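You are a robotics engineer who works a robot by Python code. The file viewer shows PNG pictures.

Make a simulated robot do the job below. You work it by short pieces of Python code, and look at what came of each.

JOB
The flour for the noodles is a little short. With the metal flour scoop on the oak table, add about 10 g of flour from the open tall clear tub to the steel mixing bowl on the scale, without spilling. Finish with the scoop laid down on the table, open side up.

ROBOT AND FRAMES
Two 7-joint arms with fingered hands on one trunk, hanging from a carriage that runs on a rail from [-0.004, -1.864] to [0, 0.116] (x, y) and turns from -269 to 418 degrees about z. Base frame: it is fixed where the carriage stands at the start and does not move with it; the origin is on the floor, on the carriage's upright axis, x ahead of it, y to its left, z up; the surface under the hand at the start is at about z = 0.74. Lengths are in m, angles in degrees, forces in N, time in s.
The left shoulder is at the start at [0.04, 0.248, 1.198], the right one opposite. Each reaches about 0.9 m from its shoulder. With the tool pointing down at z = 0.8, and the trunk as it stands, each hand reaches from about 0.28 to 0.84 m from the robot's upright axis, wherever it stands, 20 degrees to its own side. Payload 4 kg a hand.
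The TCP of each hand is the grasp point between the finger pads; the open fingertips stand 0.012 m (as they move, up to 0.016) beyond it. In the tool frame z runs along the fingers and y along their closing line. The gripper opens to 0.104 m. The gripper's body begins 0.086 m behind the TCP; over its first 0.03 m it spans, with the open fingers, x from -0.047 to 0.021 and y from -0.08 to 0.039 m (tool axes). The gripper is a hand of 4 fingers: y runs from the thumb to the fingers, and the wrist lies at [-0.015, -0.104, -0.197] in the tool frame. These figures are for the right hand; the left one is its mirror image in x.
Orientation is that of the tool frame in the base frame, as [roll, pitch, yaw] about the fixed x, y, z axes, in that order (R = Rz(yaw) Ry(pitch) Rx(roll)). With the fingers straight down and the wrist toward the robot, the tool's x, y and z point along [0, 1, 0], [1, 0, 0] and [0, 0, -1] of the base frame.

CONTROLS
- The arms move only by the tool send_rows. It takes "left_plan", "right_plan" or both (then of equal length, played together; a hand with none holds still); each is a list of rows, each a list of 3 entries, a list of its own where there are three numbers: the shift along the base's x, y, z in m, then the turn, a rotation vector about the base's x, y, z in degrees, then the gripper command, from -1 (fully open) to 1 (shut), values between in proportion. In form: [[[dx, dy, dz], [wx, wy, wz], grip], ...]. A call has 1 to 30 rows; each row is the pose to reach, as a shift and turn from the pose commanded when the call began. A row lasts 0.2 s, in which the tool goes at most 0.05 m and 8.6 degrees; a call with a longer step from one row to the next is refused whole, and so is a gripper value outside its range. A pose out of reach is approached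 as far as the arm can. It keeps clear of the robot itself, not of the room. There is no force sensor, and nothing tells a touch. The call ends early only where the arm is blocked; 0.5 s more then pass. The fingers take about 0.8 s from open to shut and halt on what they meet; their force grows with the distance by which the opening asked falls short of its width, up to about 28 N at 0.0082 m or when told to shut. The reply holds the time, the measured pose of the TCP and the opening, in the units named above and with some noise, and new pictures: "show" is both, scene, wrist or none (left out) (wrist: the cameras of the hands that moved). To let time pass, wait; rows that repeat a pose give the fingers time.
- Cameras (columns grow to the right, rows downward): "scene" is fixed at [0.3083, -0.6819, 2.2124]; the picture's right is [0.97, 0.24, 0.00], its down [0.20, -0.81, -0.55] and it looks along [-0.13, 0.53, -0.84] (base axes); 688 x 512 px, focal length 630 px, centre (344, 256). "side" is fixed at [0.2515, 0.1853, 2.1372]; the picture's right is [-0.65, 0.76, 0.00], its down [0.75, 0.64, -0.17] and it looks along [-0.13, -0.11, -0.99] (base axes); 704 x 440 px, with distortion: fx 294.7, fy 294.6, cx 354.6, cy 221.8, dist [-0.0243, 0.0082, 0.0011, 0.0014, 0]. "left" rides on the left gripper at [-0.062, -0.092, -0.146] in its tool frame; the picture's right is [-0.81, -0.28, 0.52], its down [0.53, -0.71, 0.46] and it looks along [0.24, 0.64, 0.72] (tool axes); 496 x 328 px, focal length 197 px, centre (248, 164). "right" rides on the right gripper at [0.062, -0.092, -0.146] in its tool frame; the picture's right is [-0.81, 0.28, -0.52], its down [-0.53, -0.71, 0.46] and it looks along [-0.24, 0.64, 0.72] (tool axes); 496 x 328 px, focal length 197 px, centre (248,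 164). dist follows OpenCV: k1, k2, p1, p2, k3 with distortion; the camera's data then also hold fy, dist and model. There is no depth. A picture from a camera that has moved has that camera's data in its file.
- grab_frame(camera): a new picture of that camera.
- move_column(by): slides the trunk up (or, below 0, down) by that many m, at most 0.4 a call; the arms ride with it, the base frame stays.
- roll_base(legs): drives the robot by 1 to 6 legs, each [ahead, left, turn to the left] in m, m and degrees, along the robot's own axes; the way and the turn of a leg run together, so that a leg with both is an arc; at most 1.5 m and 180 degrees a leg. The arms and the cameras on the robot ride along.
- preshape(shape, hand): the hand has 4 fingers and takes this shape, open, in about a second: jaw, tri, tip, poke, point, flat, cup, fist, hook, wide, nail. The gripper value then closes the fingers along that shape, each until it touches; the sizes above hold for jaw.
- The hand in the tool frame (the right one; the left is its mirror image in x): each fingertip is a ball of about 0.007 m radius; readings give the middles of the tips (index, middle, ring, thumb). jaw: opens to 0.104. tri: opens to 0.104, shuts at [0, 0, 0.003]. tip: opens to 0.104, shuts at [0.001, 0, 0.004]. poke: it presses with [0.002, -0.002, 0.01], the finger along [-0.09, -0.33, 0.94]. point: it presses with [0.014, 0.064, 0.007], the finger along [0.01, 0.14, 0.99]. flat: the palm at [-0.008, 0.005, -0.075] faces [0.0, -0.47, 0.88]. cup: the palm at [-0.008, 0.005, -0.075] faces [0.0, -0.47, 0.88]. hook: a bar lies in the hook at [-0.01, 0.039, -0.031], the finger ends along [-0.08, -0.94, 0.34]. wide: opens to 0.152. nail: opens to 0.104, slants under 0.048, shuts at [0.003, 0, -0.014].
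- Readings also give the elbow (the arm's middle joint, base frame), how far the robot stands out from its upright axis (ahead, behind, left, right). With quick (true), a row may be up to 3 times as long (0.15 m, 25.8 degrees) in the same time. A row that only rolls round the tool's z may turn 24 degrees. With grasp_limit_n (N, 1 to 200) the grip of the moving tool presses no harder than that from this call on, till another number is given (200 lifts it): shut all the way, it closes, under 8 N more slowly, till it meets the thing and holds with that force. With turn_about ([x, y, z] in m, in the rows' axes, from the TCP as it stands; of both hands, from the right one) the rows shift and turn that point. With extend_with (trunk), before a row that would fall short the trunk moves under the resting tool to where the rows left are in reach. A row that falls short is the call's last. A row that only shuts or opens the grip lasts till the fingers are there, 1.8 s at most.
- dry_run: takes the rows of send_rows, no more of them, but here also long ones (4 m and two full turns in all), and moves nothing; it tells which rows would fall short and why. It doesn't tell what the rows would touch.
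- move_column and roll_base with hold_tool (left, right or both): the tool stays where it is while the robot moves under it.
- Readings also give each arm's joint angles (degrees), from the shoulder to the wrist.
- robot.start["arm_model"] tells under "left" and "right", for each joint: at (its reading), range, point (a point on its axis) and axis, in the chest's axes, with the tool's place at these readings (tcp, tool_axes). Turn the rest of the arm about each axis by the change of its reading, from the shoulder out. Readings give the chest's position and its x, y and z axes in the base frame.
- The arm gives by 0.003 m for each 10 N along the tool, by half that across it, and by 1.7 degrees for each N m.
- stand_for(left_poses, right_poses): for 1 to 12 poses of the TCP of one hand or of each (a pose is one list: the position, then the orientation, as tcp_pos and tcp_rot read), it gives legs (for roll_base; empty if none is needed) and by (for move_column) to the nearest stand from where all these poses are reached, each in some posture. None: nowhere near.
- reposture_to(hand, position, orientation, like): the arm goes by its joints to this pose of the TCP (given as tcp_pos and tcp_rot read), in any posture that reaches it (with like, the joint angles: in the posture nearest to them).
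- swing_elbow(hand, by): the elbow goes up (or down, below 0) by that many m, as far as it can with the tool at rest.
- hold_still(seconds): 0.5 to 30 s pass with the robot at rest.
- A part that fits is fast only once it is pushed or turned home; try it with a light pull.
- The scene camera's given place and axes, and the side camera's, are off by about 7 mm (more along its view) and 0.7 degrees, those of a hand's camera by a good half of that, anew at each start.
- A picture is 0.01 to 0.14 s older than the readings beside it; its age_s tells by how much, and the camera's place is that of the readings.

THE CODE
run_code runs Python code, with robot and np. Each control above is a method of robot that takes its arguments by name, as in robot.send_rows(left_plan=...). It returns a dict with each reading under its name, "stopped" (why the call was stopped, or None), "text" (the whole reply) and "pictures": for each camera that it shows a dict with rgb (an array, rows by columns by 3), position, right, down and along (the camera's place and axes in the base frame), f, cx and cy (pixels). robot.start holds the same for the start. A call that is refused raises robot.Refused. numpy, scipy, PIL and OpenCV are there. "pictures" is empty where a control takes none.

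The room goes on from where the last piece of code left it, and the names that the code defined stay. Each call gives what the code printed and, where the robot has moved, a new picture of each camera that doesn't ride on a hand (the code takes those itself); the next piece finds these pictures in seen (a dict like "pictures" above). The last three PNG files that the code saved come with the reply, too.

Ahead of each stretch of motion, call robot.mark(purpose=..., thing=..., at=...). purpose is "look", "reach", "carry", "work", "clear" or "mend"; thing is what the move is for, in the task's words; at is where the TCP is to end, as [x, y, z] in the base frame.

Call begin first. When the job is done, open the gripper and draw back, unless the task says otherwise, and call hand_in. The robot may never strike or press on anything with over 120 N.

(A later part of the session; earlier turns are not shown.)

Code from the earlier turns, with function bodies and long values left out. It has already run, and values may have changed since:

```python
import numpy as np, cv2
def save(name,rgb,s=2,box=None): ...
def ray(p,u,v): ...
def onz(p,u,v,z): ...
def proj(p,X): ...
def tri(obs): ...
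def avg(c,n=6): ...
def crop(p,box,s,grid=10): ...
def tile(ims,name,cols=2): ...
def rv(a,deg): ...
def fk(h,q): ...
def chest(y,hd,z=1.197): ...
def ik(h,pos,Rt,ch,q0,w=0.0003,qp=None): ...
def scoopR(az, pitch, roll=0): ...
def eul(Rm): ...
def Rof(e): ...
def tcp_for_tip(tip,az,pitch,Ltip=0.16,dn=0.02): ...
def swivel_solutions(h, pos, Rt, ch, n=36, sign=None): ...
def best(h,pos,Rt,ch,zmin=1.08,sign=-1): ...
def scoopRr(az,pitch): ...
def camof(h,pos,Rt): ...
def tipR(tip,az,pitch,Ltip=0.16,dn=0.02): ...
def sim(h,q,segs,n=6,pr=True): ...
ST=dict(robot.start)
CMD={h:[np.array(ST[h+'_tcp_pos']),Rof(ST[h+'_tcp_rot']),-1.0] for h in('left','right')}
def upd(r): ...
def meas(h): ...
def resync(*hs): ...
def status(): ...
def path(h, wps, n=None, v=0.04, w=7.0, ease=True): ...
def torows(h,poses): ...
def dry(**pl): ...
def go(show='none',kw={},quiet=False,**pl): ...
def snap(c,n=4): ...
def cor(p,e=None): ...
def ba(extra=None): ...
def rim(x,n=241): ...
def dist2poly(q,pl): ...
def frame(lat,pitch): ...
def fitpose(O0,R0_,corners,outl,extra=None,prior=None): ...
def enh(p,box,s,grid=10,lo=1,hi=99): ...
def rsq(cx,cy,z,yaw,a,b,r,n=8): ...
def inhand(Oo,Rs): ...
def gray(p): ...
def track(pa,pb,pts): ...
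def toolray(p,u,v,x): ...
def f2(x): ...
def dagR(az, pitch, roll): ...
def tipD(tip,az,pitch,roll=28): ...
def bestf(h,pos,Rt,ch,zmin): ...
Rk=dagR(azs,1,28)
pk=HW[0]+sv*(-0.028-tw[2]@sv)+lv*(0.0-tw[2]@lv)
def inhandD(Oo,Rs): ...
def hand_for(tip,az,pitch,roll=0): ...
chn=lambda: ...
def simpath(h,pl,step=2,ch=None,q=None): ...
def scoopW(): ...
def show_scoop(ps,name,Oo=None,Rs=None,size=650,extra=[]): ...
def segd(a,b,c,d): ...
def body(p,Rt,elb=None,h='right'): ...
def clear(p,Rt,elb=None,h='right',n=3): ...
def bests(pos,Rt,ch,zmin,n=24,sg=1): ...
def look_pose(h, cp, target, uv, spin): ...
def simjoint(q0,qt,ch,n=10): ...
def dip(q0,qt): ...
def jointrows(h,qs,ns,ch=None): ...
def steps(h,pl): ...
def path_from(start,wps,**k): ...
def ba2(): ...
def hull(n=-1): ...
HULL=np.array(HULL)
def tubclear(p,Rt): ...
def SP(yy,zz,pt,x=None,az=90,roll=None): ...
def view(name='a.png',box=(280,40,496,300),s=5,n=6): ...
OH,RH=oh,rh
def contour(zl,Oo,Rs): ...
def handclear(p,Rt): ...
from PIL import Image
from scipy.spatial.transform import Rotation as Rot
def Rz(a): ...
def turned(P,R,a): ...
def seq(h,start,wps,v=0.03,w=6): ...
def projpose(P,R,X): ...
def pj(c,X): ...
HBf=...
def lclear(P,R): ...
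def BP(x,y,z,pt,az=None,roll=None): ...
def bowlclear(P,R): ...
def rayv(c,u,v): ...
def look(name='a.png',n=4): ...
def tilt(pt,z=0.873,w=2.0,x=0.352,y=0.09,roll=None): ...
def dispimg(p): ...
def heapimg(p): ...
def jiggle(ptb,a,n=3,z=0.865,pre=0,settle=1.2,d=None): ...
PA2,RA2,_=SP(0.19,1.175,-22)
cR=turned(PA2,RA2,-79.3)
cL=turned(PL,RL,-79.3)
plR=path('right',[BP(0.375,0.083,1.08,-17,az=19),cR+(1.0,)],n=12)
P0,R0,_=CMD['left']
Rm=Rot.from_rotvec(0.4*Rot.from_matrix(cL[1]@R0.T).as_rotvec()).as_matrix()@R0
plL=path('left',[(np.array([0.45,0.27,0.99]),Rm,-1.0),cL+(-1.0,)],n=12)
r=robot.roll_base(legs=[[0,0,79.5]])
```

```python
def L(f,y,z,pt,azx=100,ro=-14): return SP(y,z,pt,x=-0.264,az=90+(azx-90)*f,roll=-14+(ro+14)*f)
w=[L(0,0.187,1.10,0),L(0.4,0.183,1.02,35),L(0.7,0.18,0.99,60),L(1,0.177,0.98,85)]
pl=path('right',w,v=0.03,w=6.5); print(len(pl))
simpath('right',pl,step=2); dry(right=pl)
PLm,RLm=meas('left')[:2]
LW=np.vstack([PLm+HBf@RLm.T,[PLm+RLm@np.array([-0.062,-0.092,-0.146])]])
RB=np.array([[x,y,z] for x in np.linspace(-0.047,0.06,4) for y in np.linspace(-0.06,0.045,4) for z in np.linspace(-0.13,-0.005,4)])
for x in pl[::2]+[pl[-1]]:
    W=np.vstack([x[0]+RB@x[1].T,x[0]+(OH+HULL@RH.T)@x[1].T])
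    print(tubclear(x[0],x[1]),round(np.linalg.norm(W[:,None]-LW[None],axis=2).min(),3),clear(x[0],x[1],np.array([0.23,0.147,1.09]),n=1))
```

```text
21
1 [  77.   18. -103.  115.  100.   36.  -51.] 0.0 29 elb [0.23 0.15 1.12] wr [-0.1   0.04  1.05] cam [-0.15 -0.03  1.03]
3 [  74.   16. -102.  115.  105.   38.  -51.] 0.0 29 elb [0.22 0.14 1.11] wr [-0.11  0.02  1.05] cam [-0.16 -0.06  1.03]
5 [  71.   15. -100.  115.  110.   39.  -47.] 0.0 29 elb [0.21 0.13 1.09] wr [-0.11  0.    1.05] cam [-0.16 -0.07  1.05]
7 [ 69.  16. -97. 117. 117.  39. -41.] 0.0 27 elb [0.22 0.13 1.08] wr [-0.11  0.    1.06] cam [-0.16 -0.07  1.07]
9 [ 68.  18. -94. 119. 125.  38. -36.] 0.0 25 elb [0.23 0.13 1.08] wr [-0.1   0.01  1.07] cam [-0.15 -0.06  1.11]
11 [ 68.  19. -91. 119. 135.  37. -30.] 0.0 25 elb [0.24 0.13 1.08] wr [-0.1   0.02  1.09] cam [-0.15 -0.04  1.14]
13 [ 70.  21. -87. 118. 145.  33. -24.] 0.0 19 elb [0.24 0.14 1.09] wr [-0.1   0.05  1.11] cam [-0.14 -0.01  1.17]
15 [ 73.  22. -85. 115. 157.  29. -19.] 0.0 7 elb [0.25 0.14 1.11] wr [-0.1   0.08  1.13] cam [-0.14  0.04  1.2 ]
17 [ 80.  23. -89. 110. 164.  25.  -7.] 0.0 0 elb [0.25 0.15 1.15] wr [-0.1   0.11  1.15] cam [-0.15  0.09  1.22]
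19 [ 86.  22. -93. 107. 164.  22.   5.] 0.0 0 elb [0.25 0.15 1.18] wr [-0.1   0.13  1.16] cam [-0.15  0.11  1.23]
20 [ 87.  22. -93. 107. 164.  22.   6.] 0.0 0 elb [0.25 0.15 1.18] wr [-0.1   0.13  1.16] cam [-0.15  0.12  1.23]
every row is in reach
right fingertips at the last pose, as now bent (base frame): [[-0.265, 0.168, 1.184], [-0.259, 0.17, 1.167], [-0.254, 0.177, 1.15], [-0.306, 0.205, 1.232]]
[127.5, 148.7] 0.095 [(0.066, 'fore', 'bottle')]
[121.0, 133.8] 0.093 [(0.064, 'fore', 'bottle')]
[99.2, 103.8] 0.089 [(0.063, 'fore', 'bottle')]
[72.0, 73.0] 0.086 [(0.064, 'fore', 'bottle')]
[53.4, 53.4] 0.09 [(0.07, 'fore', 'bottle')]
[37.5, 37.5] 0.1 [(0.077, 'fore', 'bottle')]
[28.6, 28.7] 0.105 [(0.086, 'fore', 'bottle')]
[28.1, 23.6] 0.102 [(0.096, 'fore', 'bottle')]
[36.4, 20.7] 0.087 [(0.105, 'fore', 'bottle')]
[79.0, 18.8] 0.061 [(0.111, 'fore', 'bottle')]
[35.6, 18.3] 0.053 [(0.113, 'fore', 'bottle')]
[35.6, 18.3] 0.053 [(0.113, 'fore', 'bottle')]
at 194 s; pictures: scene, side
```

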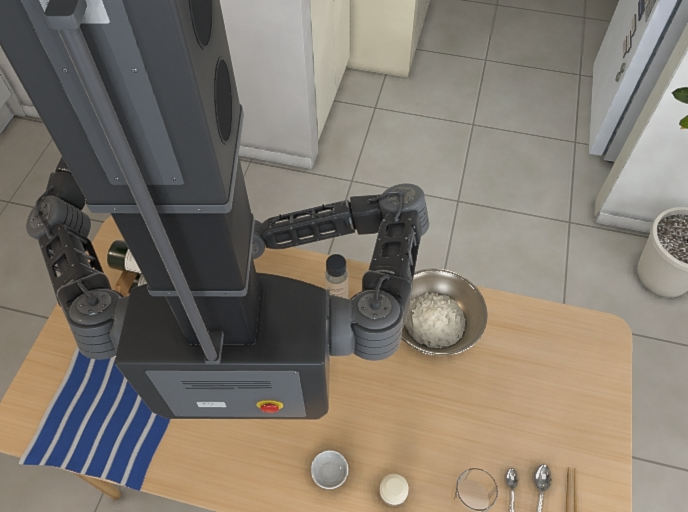

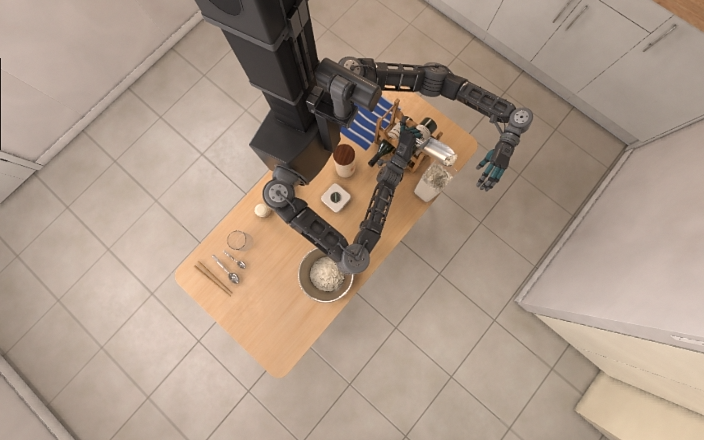

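```python
w=[L(0,0.187,1.10,0),L(0.4,0.183,1.02,35),L(0.75,0.18,0.987,64)]
pl=path('right',w,v=0.03,w=6.5); print(len(pl))
robot.mark(purpose='work',thing='pour the leftover flour back into the tub',at=[float(x) for x in w[-1][0]])
r=go(right=pl)
view('a.png',box=(280,60,496,328),s=4)
```

```text
17
t 197.9 stopped None base [0.001, -0.2669, 103.6] chest [0.0001, -0.2686, 1.1996]
left [-0.2992  0.2983  1.1159] [143.5, 11.3, 105.3] w 0.1036 q [73.2, 36.3, -53.9, 58.7, 135.2, -81.6, -60.9] elb [-0.4832, -0.0707, 1.1352] err [0.0011 0.0006 0.0005] [0. 0. 0.]
right [-0.3169  0.0907  1.1606] [106.8, -62.6, -86.1] w 0.0002 q [71.6, 21.5, -84.6, 114.9, 155.3, 29.4, -21.3] elb [0.2499, 0.1398, 1.1019] err [-0.0007  0.0038 -0.0011] [ 0.3 -0.2 -0.3]
tip [-0.2637  0.1844  0.9865] [-14.4237  63.7326  96.7725] clear [36.6, 22.1]
at 198 s; pictures: scene, side, a.png
```

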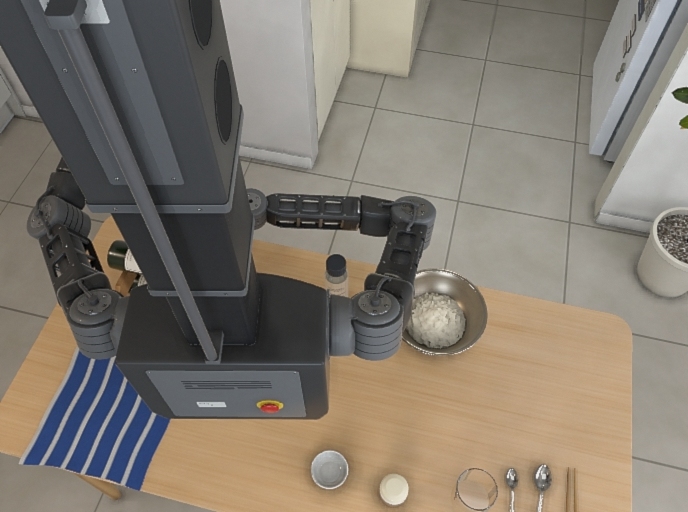

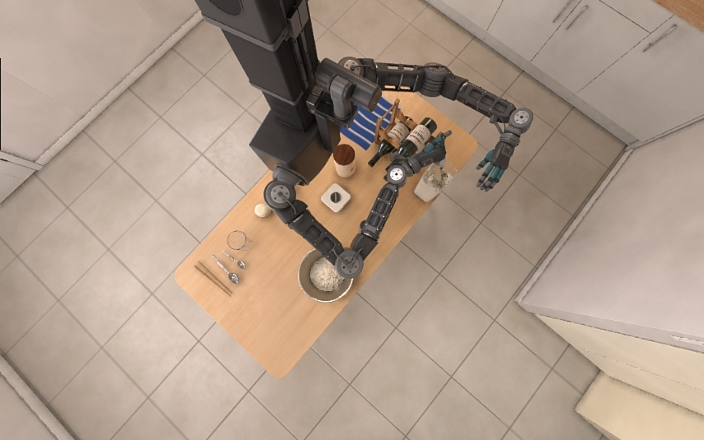

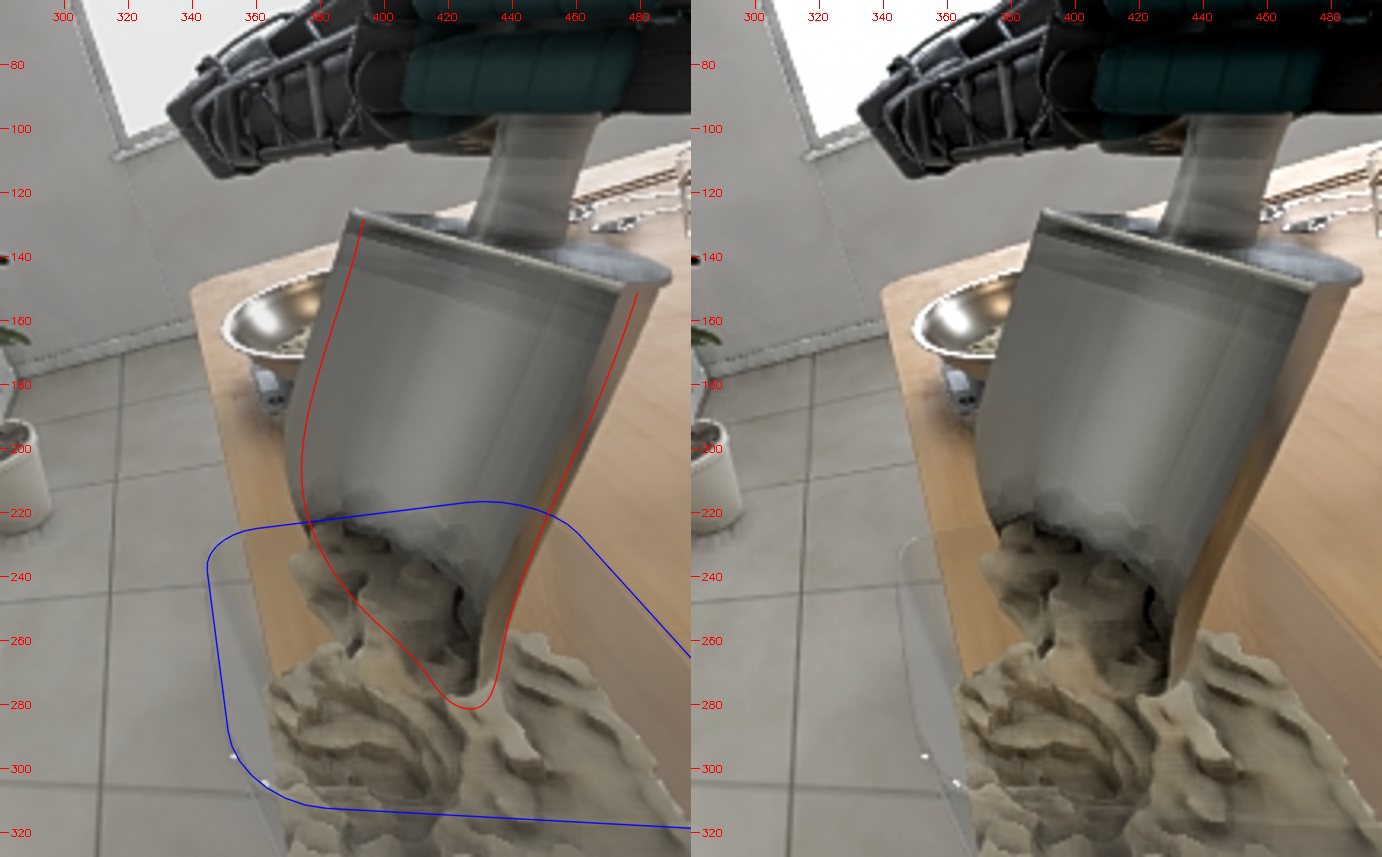

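```python
w=[L(1,0.174,0.98,88,azx=102)]
pl=path('right',w,v=0.015,w=3); print(len(pl)); simpath('right',pl,step=2); dry(right=pl); print(tubclear(*w[0][:2]))
robot.mark(purpose='work',thing='pour the leftover flour back into the tub',at=[float(x) for x in w[-1][0]])
r=go(right=pl)
view('a.png',box=(280,60,496,328),s=4)
```

```text
11
1 [ 72.  22. -84. 114. 157.  28. -20.] 0.0 7 elb [0.25 0.14 1.11] wr [-0.1   0.08  1.13] cam [-0.14  0.04  1.2 ]
3 [ 74.  22. -84. 112. 163.  26. -18.] 0.0 1 elb [0.25 0.14 1.11] wr [-0.1   0.1   1.14] cam [-0.15  0.06  1.21]
5 [ 79.  22. -88. 110. 164.  24.  -8.] 0.0 0 elb [0.25 0.15 1.14] wr [-0.1   0.11  1.15] cam [-0.15  0.08  1.22]
7 [ 85.  22. -91. 107. 164.  21.   2.] 0.0 0 elb [0.25 0.15 1.17] wr [-0.1   0.13  1.15] cam [-0.15  0.11  1.23]
9 [ 88.  22. -94. 105. 164.  18.  10.] 0.0 0 elb [0.25 0.15 1.19] wr [-0.1   0.14  1.16] cam [-0.15  0.13  1.24]
10 [ 89.  22. -94. 105. 164.  18.  11.] 0.0 0 elb [0.25 0.15 1.19] wr [-0.1   0.15  1.16] cam [-0.15  0.13  1.24]
every row is in reach
right fingertips at the last pose, as now bent (base frame): [[-0.266, 0.176, 1.184], [-0.261, 0.177, 1.167], [-0.257, 0.183, 1.15], [-0.31, 0.214, 1.23]]
[35.8, 17.9]
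t 200.9 stopped None base [0.001, -0.2669, 103.6] chest [0.0001, -0.2701, 1.1929]
left [-0.2991  0.2983  1.1161] [143.5, 11.3, 105.3] w 0.1036 q [73.6, 36.3, -53.8, 58.7, 135.2, -81.7, -60.5] elb [-0.4835, -0.0684, 1.1358] err [0.0012 0.0006 0.0007] [0. 0. 0.]
right [-0.3259  0.1562  1.1746] [129.0, -86.4, -103.5] w 0.0002 q [90.5, 22.0, -95.1, 104.4, 164.8, 18.1, 11.6] elb [0.2504, 0.1573, 1.1922] err [-0.0009  0.0024  0.0002] [ 0.2 -0.2 -0.3]
tip [-0.2642  0.1767  0.9805] [-19.3613  87.8262  96.349 ] clear [30.2, 17.8]
at 201 s; pictures: scene, side, a.png
```

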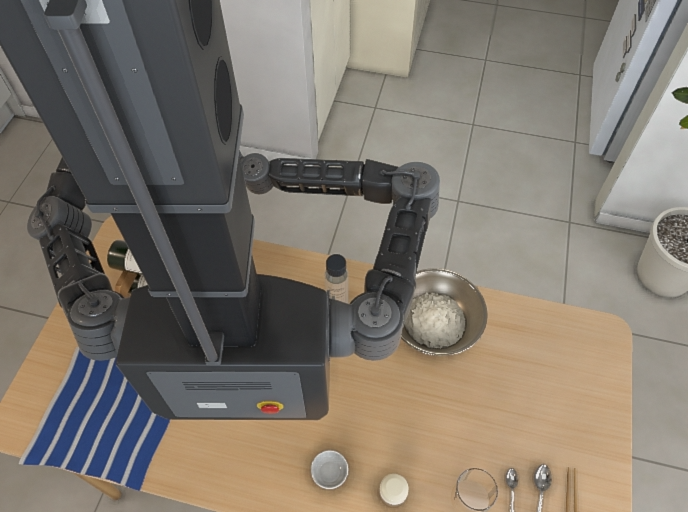

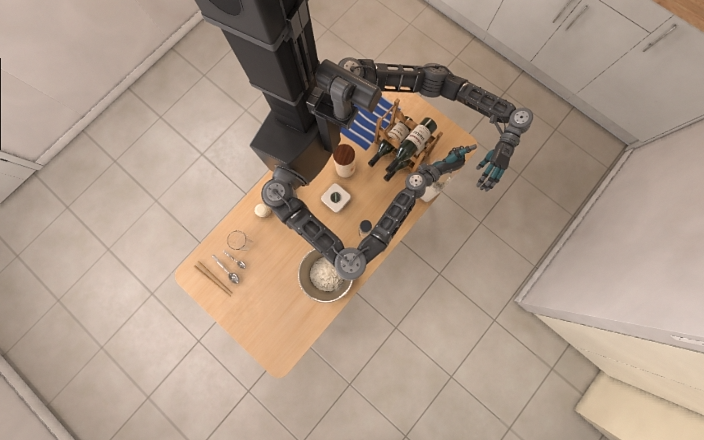

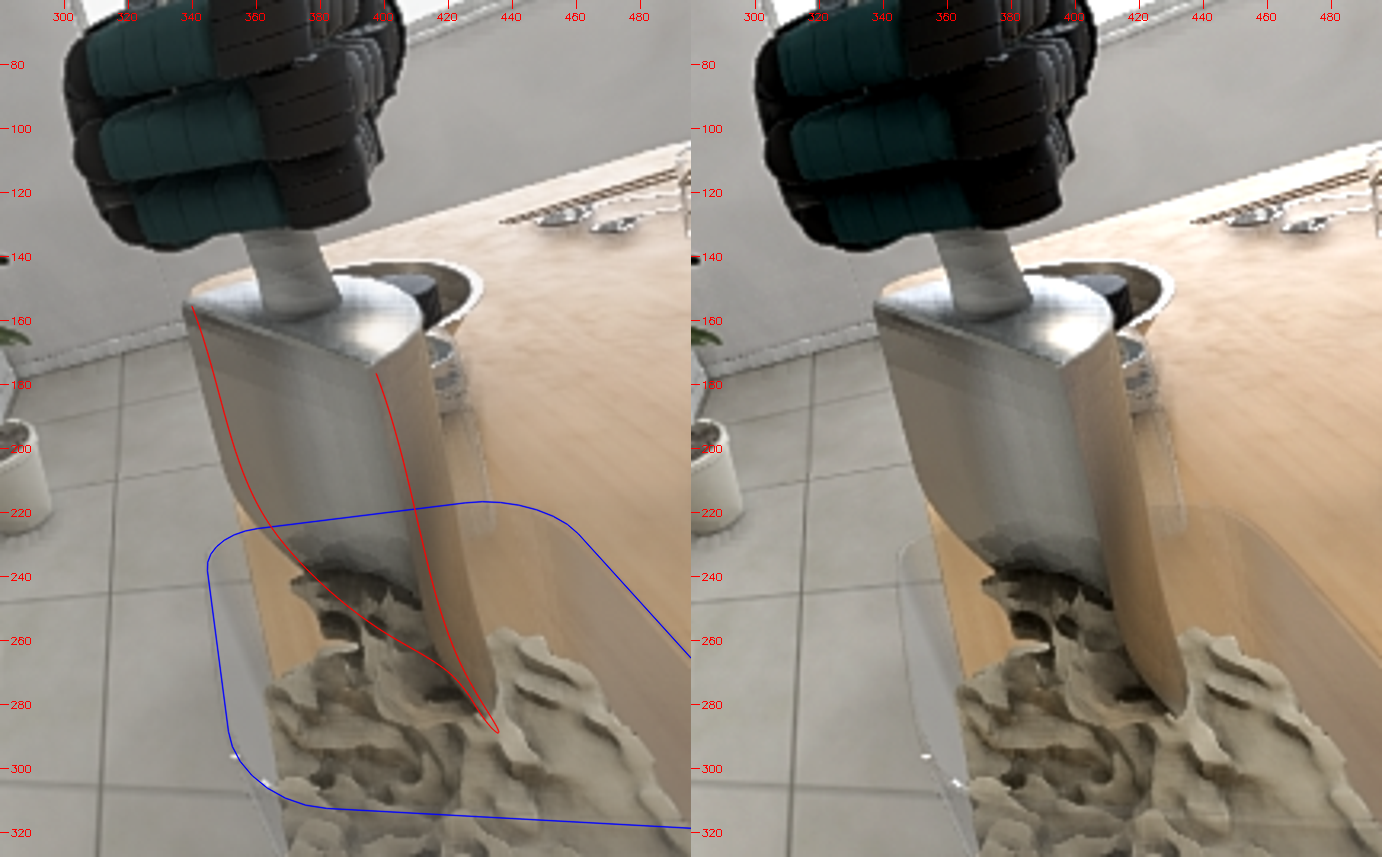

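```python
def jig2(W,a,n,d=np.array([0,1.0,0]),pre=0):
    P,R,g=W
    pl=list(path('right',[W],n=pre)) if pre else []
    for i in range(n):
        k=0.6 if i==0 else 1.0
        pl+= [(P-d*a*k,R,1.0),(P+d*a,R,1.0)]
    pl+=[(P-d*a*0.5,R,1.0),(P,R,1.0)]
    return pl
W=L(1,0.172,0.98,88,azx=102)
pl=jig2(W,0.02,4)
for x in pl[1:3]:
    Wp=np.vstack([x[0]+RB@x[1].T,x[0]+(OH+HULL@RH.T)@x[1].T])
    print(tubclear(x[0],x[1]),round(np.linalg.norm(Wp[:,None]-LW[None],axis=2).min(),3))
dry(right=pl)
```

```text
[16.1, 17.8] 0.031
[9.2, 22.3] 0.064
every row is in reach
right fingertips at the last pose, as now bent (base frame): [[-0.266, 0.174, 1.184], [-0.261, 0.175, 1.167], [-0.257, 0.181, 1.15], [-0.31, 0.212, 1.23]]
at 201 s; pictures: scene, side
```

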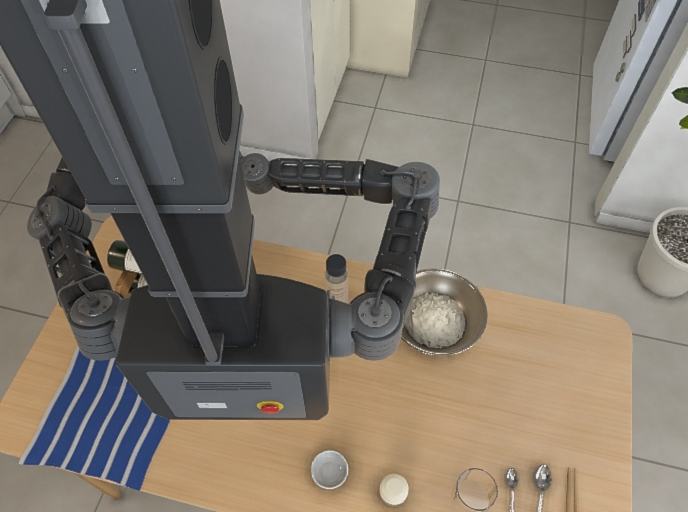

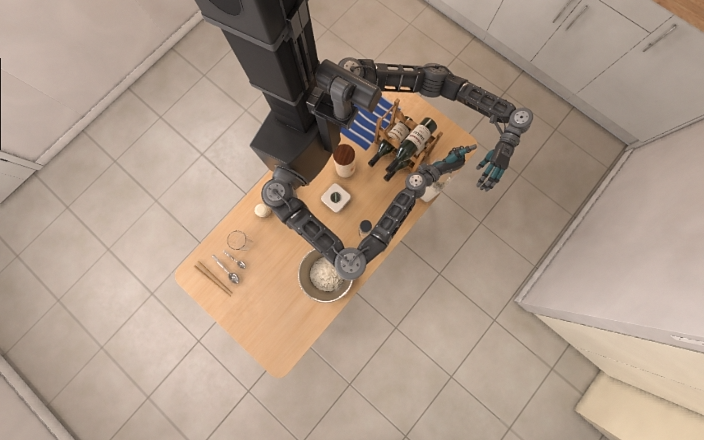

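```python
W=L(1,0.175,0.98,88,azx=102)
pl=jig2(W,0.018,4)
robot.mark(purpose='work',thing='jiggle the leftover flour into the tub',at=[float(x) for x in W[0]])
r=go(right=pl)
view('a.png',box=(280,60,496,328),s=4)
```

```text
t 203.5 stopped None base [0.001, -0.2669, 103.6] chest [0.0001, -0.2695, 1.1961]
left [-0.2991  0.2983  1.1158] [143.5, 11.3, 105.3] w 0.1036 q [73.3, 36.3, -53.8, 58.7, 135.2, -81.6, -60.7] elb [-0.4802, -0.0666, 1.1341] err [0.0012 0.0006 0.0004] [0. 0. 0.]
right [-0.3274  0.154   1.1764] [129.5, -86.5, -103.8] w 0.0002 q [98.8, 20.5, -104.0, 104.3, 150.6, 21.0, 33.3] elb [0.2449, 0.152, 1.2377] err [-0.0024 -0.0008  0.002 ] [ 0.1 -0.2 -0.1]
tip [-0.2658  0.1744  0.9822] [-19.2149  87.9307  96.6945] clear [37.4, 17.1]
at 204 s; pictures: scene, side, a.png
```

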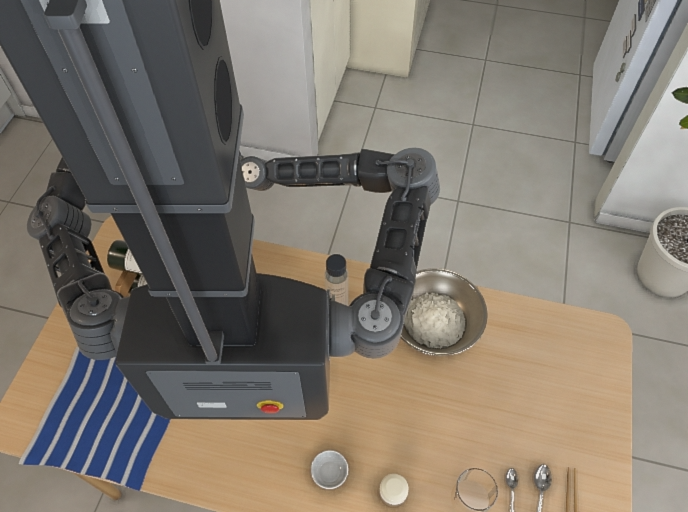

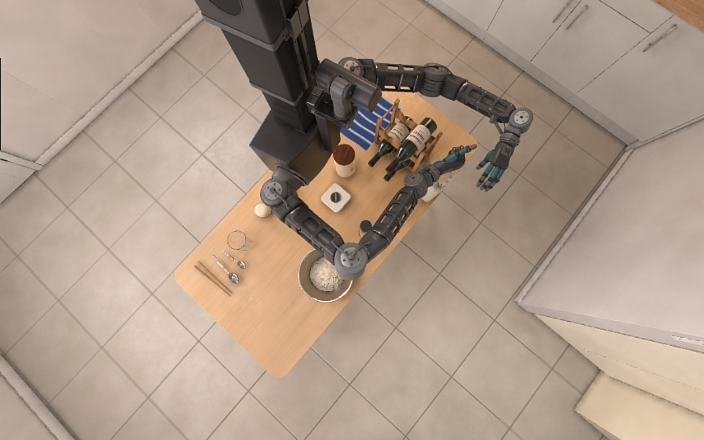

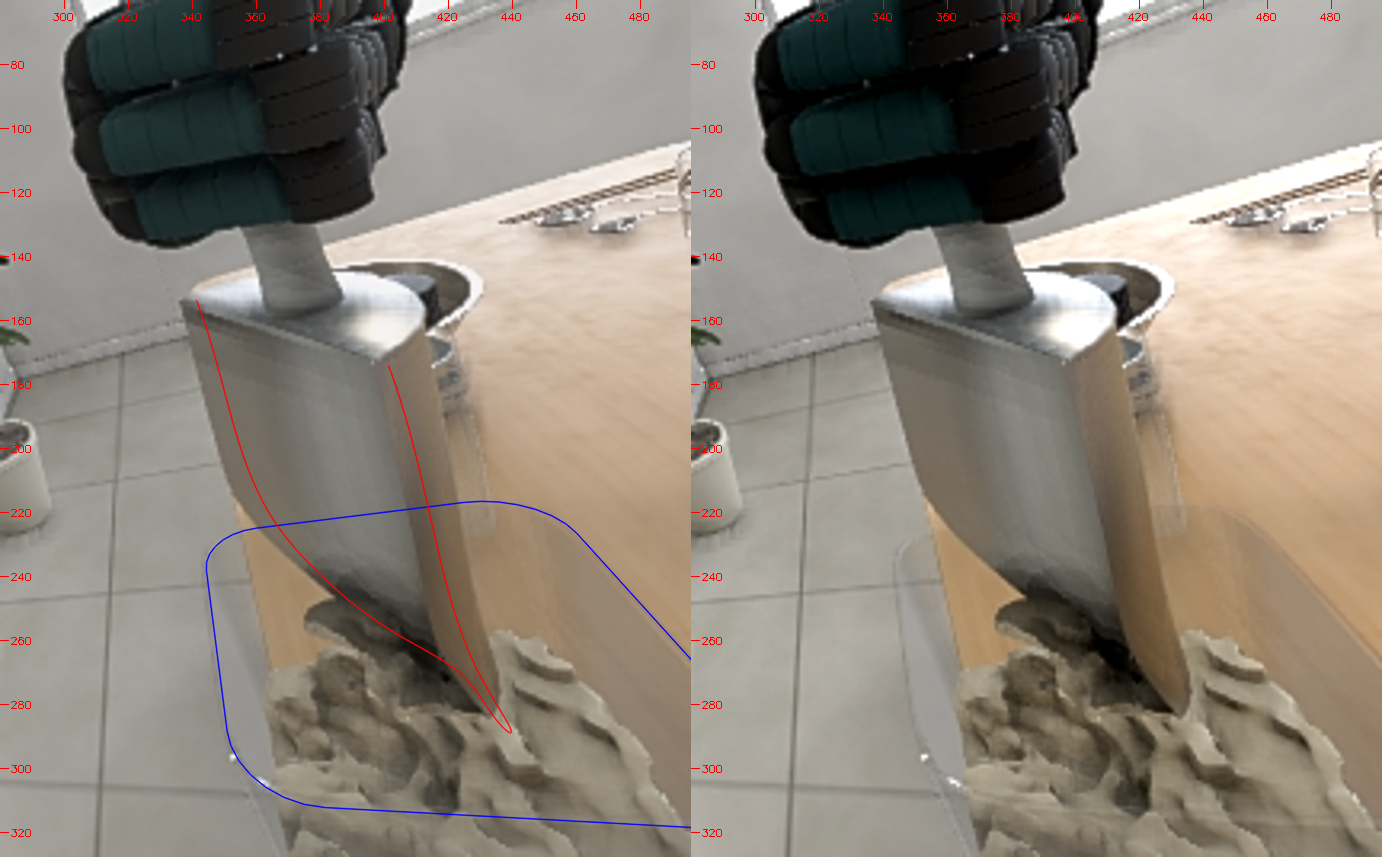

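```python
p=snap('left',8)
im=crop(p,(350,215,460,320),10,10); im=np.clip(np.asarray(im,float)*1.5,0,255).astype('uint8'); Image.fromarray(im).save('a.png')
for pt_,y_ in [(100,0.17),(108,0.165)]:
    W=L(1,y_,0.982,pt_,azx=98)
    pl=path('right',[W],v=0.015,w=4); simpath('right',pl,step=3); dry(right=pl)
    Wp=np.vstack([W[0]+RB@W[1].T,W[0]+(OH+HULL@RH.T)@W[1].T])
    print(tubclear(W[0],W[1]),round(np.linalg.norm(Wp[:,None]-LW[None],axis=2).min(),3))
```

```text
2 [ 101.   19. -106.  101.  159.   19.   37.] 0.0 5 elb [0.24 0.15 1.25] wr [-0.11  0.17  1.17] cam [-0.16  0.17  1.25]
3 [ 102.   19. -106.  100.  161.   18.   38.] 0.0 3 elb [0.23 0.15 1.25] wr [-0.11  0.17  1.17] cam [-0.16  0.17  1.25]
every row is in reach
right fingertips at the last pose, as now bent (base frame): [[-0.272, 0.214, 1.181], [-0.265, 0.212, 1.165], [-0.261, 0.214, 1.147], [-0.314, 0.263, 1.216]]
[28.9, 17.1] 0.018
2 [  99.   20. -104.  101.  156.   18.   37.] 0.0 8 elb [0.24 0.15 1.24] wr [-0.11  0.16  1.17] cam [-0.16  0.16  1.24]
5 [ 101.   18. -106.   96.  164.   14.   42.] 0.0 0 elb [0.23 0.15 1.25] wr [-0.11  0.19  1.17] cam [-0.17  0.2   1.25]
6 [ 102.   18. -107.   95.  164.   13.   44.] 0.0 0 elb [0.23 0.15 1.25] wr [-0.11  0.19  1.17] cam [-0.17  0.21  1.25]
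every row is in reach
right fingertips at the last pose, as now bent (base frame): [[-0.276, 0.236, 1.173], [-0.269, 0.231, 1.157], [-0.264, 0.231, 1.14], [-0.319, 0.289, 1.201]]
[28.3, 15.8] 0.009
at 204 s; pictures: scene, side, a.png
```

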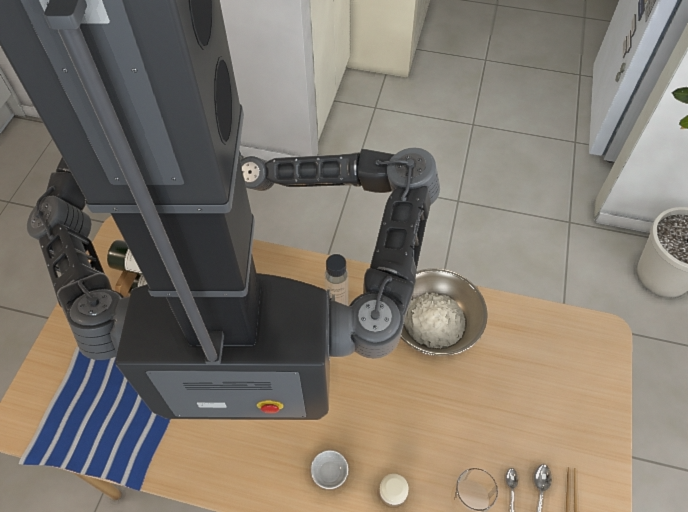

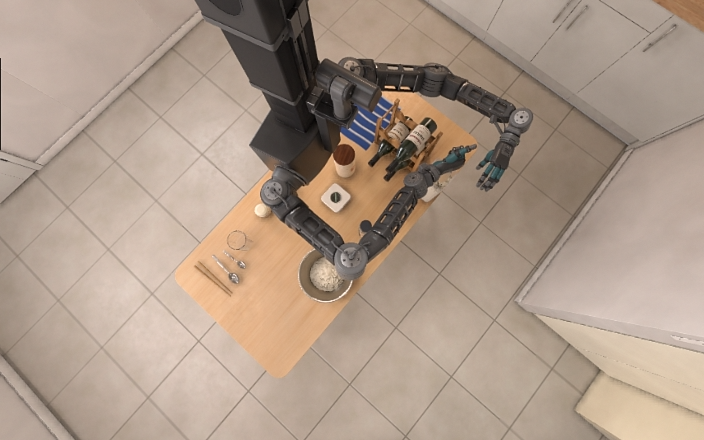

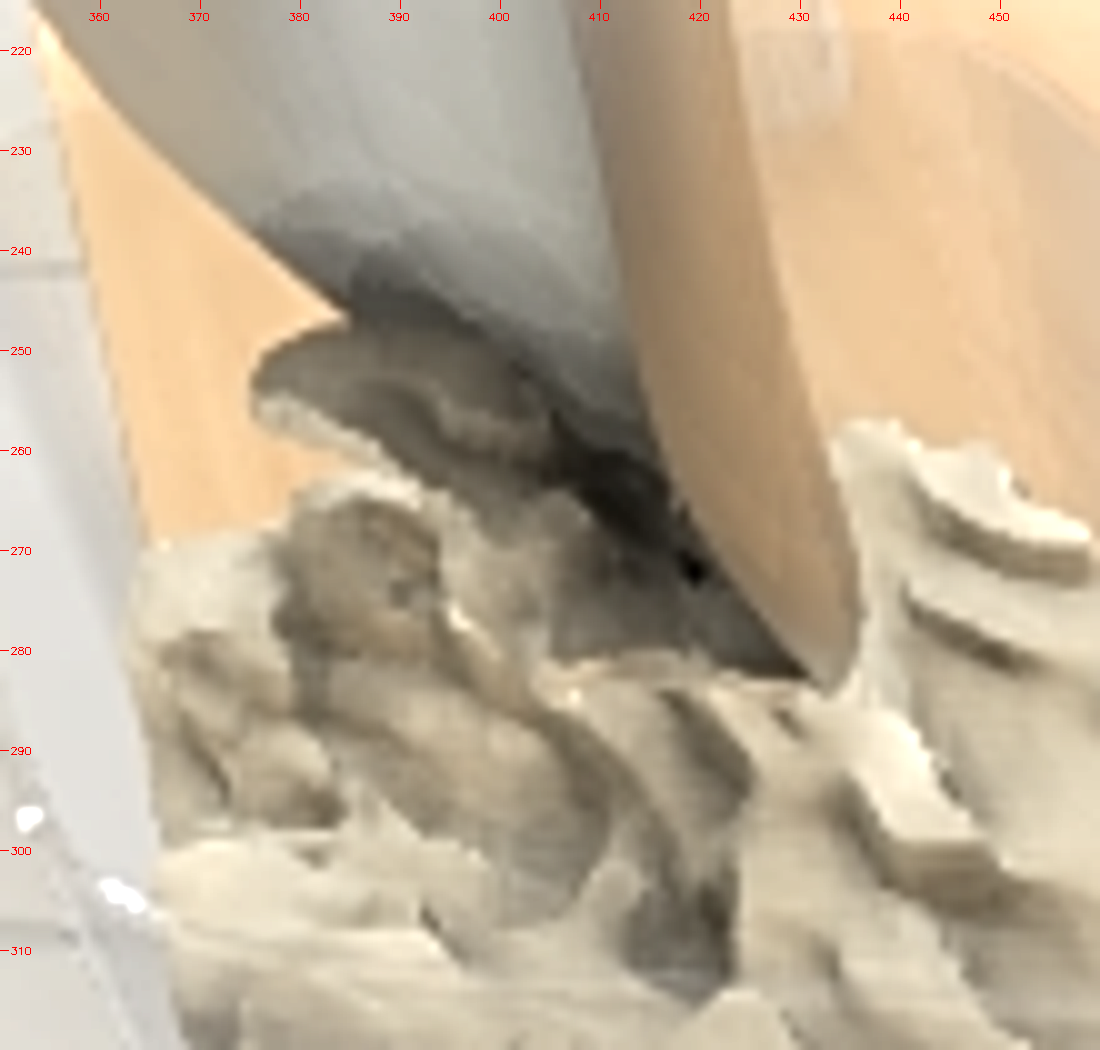

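```python
W=L(1,0.170,0.984,106,azx=98)
PLn=CMD['left'][0]+np.array([-0.055,0.025,-0.055]); RLn=CMD['left'][1]
plR=jig2(W,0.018,4,pre=7)
plL=list(path('left',[(PLn,RLn,-1.0)],n=4)); plL+= [plL[-1]]*(len(plR)-len(plL))
LW2=np.vstack([PLn+HBf@RLn.T,[PLn+RLn@np.array([-0.062,-0.092,-0.146])]])
for x,l in list(zip(plR,plL))[:10]:
    Wp=np.vstack([x[0]+RB@x[1].T,x[0]+(OH+HULL@RH.T)@x[1].T]); LW2=np.vstack([l[0]+HBf@l[1].T,[l[0]+l[1]@np.array([-0.062,-0.092,-0.146])]])
    print(tubclear(x[0],x[1]),round(np.linalg.norm(Wp[:,None]-LW2[None],axis=2).min(),3))
rr=np.hypot(LW2[:,0],LW2[:,1]+0.268); print('left radius min',rr.min(),'zmin',LW2[:,2].min())
dry(right=plR,left=plL)
```

```text
[31.8, 17.7] 0.051
[30.4, 17.4] 0.058
[29.2, 17.1] 0.069
[26.7, 16.9] 0.07
[26.5, 16.9] 0.063
[26.6, 16.9] 0.057
[26.7, 17.0] 0.054
[37.3, 17.0] 0.064
[11.6, 16.8] 0.039
[52.0, 15.7, 17.1] 0.071
left radius min 0.6580600232016324 zmin 1.0028556670038002
every row is in reach
left fingertips at the last pose, as now bent (base frame): [[-0.308, 0.336, 1.093], [-0.311, 0.353, 1.09], [-0.317, 0.369, 1.09], [-0.397, 0.304, 1.025]]
right fingertips at the last pose, as now bent (base frame): [[-0.275, 0.234, 1.178], [-0.268, 0.23, 1.162], [-0.263, 0.23, 1.144], [-0.318, 0.287, 1.207]]
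at 204 s; pictures: scene, side
```

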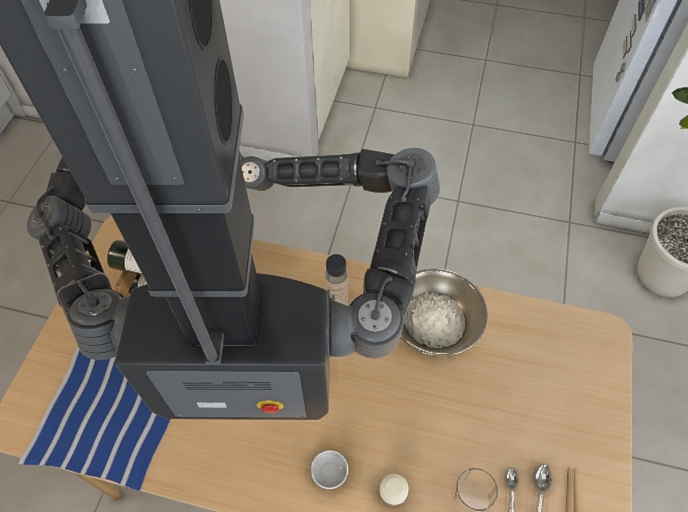

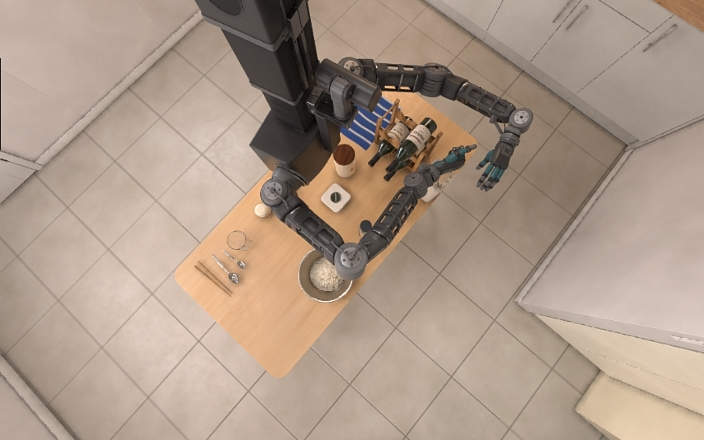

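```python
W=L(1,0.168,0.984,106,azx=98)
plR=jig2(W,0.018,4,pre=7)
robot.mark(purpose='work',thing='jiggle the leftover flour into the tub',at=[float(x) for x in W[0]])
r=go(right=plR,left=plL)
view('a.png',box=(280,20,496,288),s=4)
```

```text
t 207.9 stopped None base [0.001, -0.2669, 103.6] chest [-0.0005, -0.2689, 1.1944]
left [-0.3566  0.325   1.0576] [143.5, 11.3, 105.3] w 0.1036 q [76.5, 27.5, -54.8, 31.4, 133.2, -93.5, -75.1] elb [-0.4423, -0.0336, 1.1383] err [-0.0013  0.0023 -0.0028] [0. 0. 0.]
right [-0.3361  0.2125  1.1718] [-81.5, -75.0, 103.4] w 0.0002 q [109.1, 15.5, -114.2, 95.8, 149.6, 16.5, 63.9] elb [0.2187, 0.1387, 1.2893] err [-0.0014  0.0005  0.0008] [-0.  -0.1 -0.1]
tip [-0.2652  0.1684  0.9849] [166.3325  73.9726 -81.7682] clear [28.6, 16.4]
at 208 s; pictures: scene, side, a.png
```

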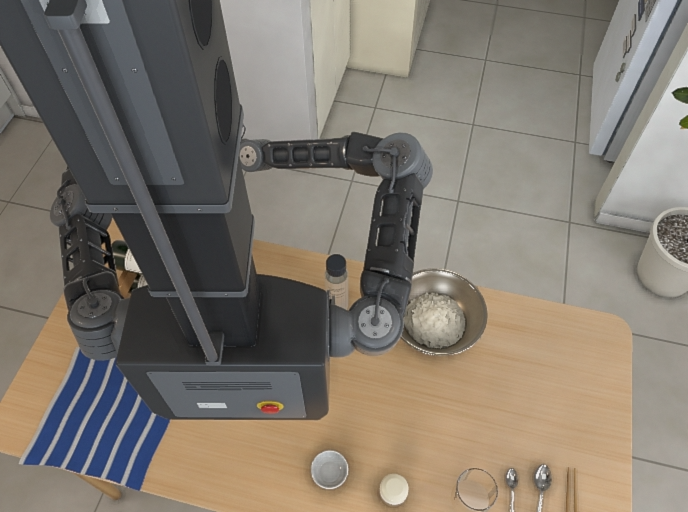

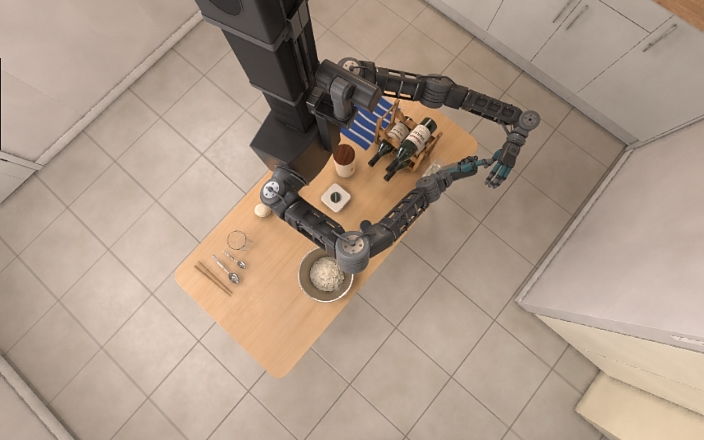

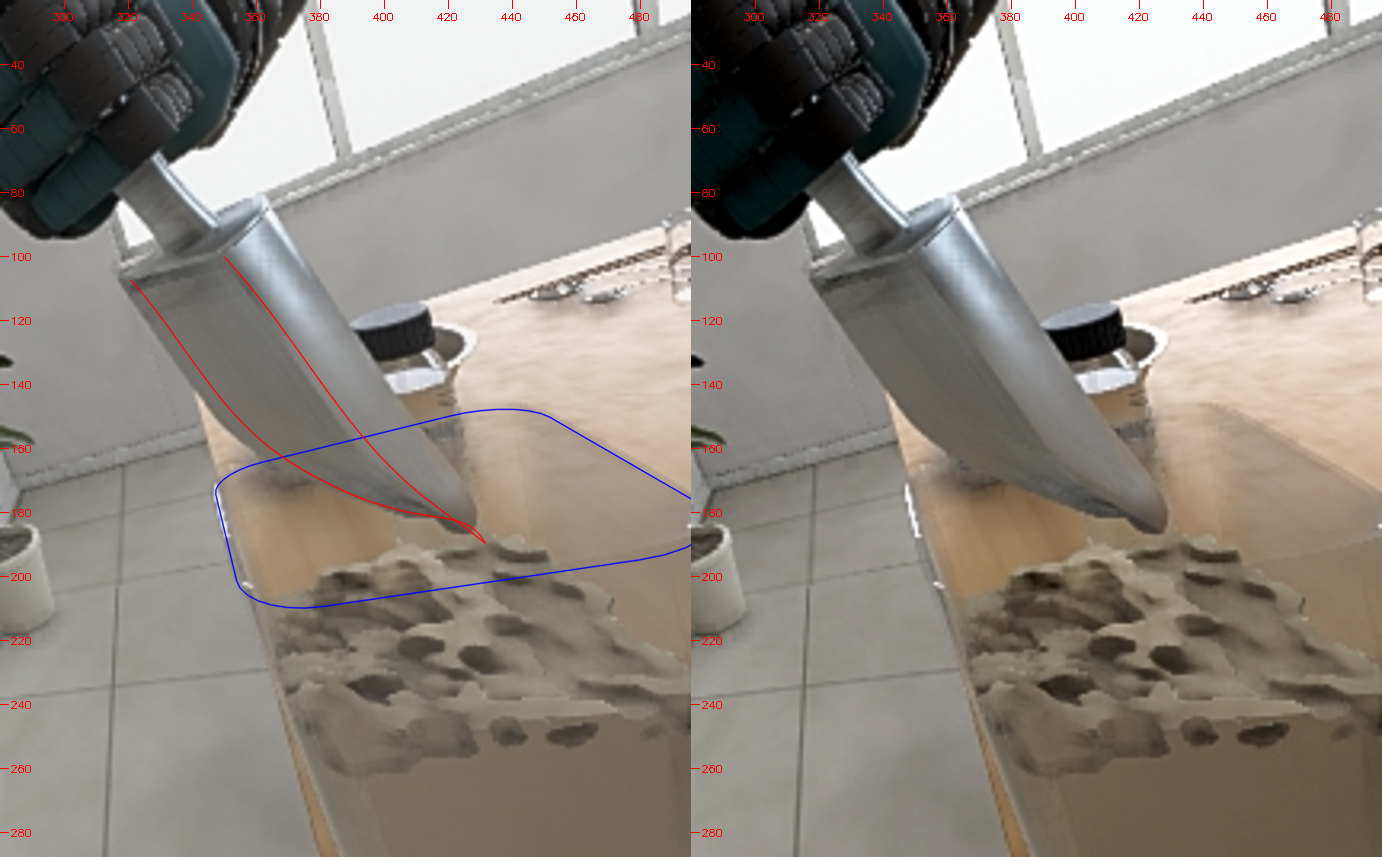

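```python
np.set_printoptions(precision=4,suppress=True)
print('tips',ST['right_fingertips']); print('OH',OH,'\nRH',RH)
print('pk',pk,'\nRk',Rk, eul(Rk))
for ro in [10,20,28,36,45,55]:
    R=dagR(-69.4,1,ro); S=R@RH
    e=Rot.from_matrix(S).as_euler('xyz',degrees=True)
    o=R@OH; Hh=(OH+HULL@RH.T)@R.T
    tips=np.array(ST['right_fingertips'])@R.T
    print(ro,'scoop rpy',e.round(1),'origin',o.round(3),'hull zmin',Hh[:,2].min().round(4),'tips z',tips[:,2].round(3),'wrist',(R@[-0.015,-0.104,-0.197]).round(3),'cam',(R@[0.062,-0.092,-0.146]).round(3), 'knuckle',(R@[-0.01,0.03,-0.022]).round(3),(R@[-0.01,0.012,-0.022]).round(3))
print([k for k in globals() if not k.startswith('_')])
```

```text
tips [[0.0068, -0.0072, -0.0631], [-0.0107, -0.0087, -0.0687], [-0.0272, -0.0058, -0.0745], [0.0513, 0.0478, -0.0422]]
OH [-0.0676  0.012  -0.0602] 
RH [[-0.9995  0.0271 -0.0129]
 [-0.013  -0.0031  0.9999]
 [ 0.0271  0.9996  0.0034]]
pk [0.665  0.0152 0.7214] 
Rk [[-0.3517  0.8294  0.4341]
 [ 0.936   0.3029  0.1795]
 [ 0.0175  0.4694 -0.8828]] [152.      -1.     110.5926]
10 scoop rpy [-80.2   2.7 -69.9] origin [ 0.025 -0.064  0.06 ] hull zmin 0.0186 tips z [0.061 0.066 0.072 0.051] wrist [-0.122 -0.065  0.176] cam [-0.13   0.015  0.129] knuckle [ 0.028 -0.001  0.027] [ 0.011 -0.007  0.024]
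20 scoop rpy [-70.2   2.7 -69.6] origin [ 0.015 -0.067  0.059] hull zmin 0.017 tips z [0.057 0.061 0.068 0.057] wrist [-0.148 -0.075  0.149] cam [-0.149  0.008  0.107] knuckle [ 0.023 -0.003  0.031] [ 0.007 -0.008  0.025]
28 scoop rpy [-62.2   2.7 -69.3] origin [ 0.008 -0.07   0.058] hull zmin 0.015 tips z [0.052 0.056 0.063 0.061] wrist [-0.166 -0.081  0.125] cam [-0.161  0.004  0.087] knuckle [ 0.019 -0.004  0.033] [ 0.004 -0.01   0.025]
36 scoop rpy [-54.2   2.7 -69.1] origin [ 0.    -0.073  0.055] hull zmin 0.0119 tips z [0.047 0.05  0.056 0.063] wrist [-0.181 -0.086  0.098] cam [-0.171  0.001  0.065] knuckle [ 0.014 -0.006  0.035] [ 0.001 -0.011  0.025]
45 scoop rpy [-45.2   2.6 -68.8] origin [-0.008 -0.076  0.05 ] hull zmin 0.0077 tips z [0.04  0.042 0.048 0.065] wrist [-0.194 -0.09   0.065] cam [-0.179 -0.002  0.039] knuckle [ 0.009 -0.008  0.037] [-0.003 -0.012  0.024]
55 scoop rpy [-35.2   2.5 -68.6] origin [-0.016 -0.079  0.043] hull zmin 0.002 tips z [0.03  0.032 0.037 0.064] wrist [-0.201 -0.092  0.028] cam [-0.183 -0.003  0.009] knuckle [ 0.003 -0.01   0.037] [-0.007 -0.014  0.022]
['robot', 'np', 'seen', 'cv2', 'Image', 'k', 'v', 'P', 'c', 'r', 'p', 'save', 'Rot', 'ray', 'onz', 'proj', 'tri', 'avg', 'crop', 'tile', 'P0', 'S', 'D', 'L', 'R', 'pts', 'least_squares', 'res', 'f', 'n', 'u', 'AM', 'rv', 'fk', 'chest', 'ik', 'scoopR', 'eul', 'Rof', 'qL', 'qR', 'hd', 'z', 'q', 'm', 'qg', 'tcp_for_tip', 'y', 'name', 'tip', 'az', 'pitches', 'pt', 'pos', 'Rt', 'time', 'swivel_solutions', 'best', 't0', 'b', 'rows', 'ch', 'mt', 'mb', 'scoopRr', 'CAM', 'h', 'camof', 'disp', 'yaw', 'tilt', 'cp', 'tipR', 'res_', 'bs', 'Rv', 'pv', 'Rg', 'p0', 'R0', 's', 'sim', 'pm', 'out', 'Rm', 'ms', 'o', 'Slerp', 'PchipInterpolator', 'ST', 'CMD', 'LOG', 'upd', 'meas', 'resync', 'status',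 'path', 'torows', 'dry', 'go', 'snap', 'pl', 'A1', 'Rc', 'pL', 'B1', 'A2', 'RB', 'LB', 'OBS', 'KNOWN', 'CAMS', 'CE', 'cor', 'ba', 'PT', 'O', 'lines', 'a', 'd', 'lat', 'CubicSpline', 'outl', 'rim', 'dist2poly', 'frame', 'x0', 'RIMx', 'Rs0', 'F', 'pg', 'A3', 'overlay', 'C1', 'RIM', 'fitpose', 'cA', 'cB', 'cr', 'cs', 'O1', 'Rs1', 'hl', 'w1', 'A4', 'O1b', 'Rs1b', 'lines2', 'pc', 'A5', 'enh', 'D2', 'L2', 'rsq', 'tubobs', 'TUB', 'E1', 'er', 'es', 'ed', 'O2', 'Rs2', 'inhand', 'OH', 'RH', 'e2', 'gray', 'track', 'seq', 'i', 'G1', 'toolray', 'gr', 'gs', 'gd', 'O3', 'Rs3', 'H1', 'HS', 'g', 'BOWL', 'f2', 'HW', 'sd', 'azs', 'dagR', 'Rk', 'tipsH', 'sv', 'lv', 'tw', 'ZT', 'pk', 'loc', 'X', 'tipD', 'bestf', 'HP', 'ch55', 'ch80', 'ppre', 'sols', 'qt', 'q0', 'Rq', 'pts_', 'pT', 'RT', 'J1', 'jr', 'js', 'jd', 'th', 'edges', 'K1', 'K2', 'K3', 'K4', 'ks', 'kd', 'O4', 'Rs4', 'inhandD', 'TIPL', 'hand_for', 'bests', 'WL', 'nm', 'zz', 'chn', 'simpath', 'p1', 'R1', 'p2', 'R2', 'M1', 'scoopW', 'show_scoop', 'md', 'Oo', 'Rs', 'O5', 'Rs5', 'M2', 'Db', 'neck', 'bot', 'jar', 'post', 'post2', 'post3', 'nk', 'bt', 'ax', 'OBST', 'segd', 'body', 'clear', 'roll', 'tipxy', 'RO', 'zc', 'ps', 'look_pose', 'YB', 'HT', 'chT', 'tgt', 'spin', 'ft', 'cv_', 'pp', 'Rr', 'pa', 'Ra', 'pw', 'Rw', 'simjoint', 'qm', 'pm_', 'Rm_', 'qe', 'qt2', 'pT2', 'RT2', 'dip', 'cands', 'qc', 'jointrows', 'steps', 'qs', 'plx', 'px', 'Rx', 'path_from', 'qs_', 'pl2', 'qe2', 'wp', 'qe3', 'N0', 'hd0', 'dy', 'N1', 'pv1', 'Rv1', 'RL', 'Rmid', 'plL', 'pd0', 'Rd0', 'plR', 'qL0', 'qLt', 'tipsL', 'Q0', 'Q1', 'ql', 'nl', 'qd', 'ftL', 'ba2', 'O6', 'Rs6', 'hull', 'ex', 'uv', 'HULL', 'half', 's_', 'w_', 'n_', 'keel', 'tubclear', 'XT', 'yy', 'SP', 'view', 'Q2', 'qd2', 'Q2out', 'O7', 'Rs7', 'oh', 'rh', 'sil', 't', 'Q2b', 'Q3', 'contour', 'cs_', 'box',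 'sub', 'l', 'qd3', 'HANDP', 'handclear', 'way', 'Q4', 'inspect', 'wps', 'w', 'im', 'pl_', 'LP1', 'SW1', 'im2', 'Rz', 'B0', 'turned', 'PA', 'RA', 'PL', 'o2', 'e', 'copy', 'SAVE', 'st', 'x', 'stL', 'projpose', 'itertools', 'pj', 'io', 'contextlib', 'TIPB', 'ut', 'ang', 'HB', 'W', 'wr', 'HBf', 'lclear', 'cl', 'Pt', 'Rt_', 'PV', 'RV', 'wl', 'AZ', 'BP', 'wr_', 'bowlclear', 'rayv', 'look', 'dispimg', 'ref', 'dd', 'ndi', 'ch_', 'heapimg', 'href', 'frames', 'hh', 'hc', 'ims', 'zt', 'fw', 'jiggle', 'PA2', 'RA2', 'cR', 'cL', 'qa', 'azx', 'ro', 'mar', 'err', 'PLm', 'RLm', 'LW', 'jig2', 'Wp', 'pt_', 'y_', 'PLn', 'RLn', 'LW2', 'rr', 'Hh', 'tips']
at 208 s; pictures: none, as the robot has not moved
```

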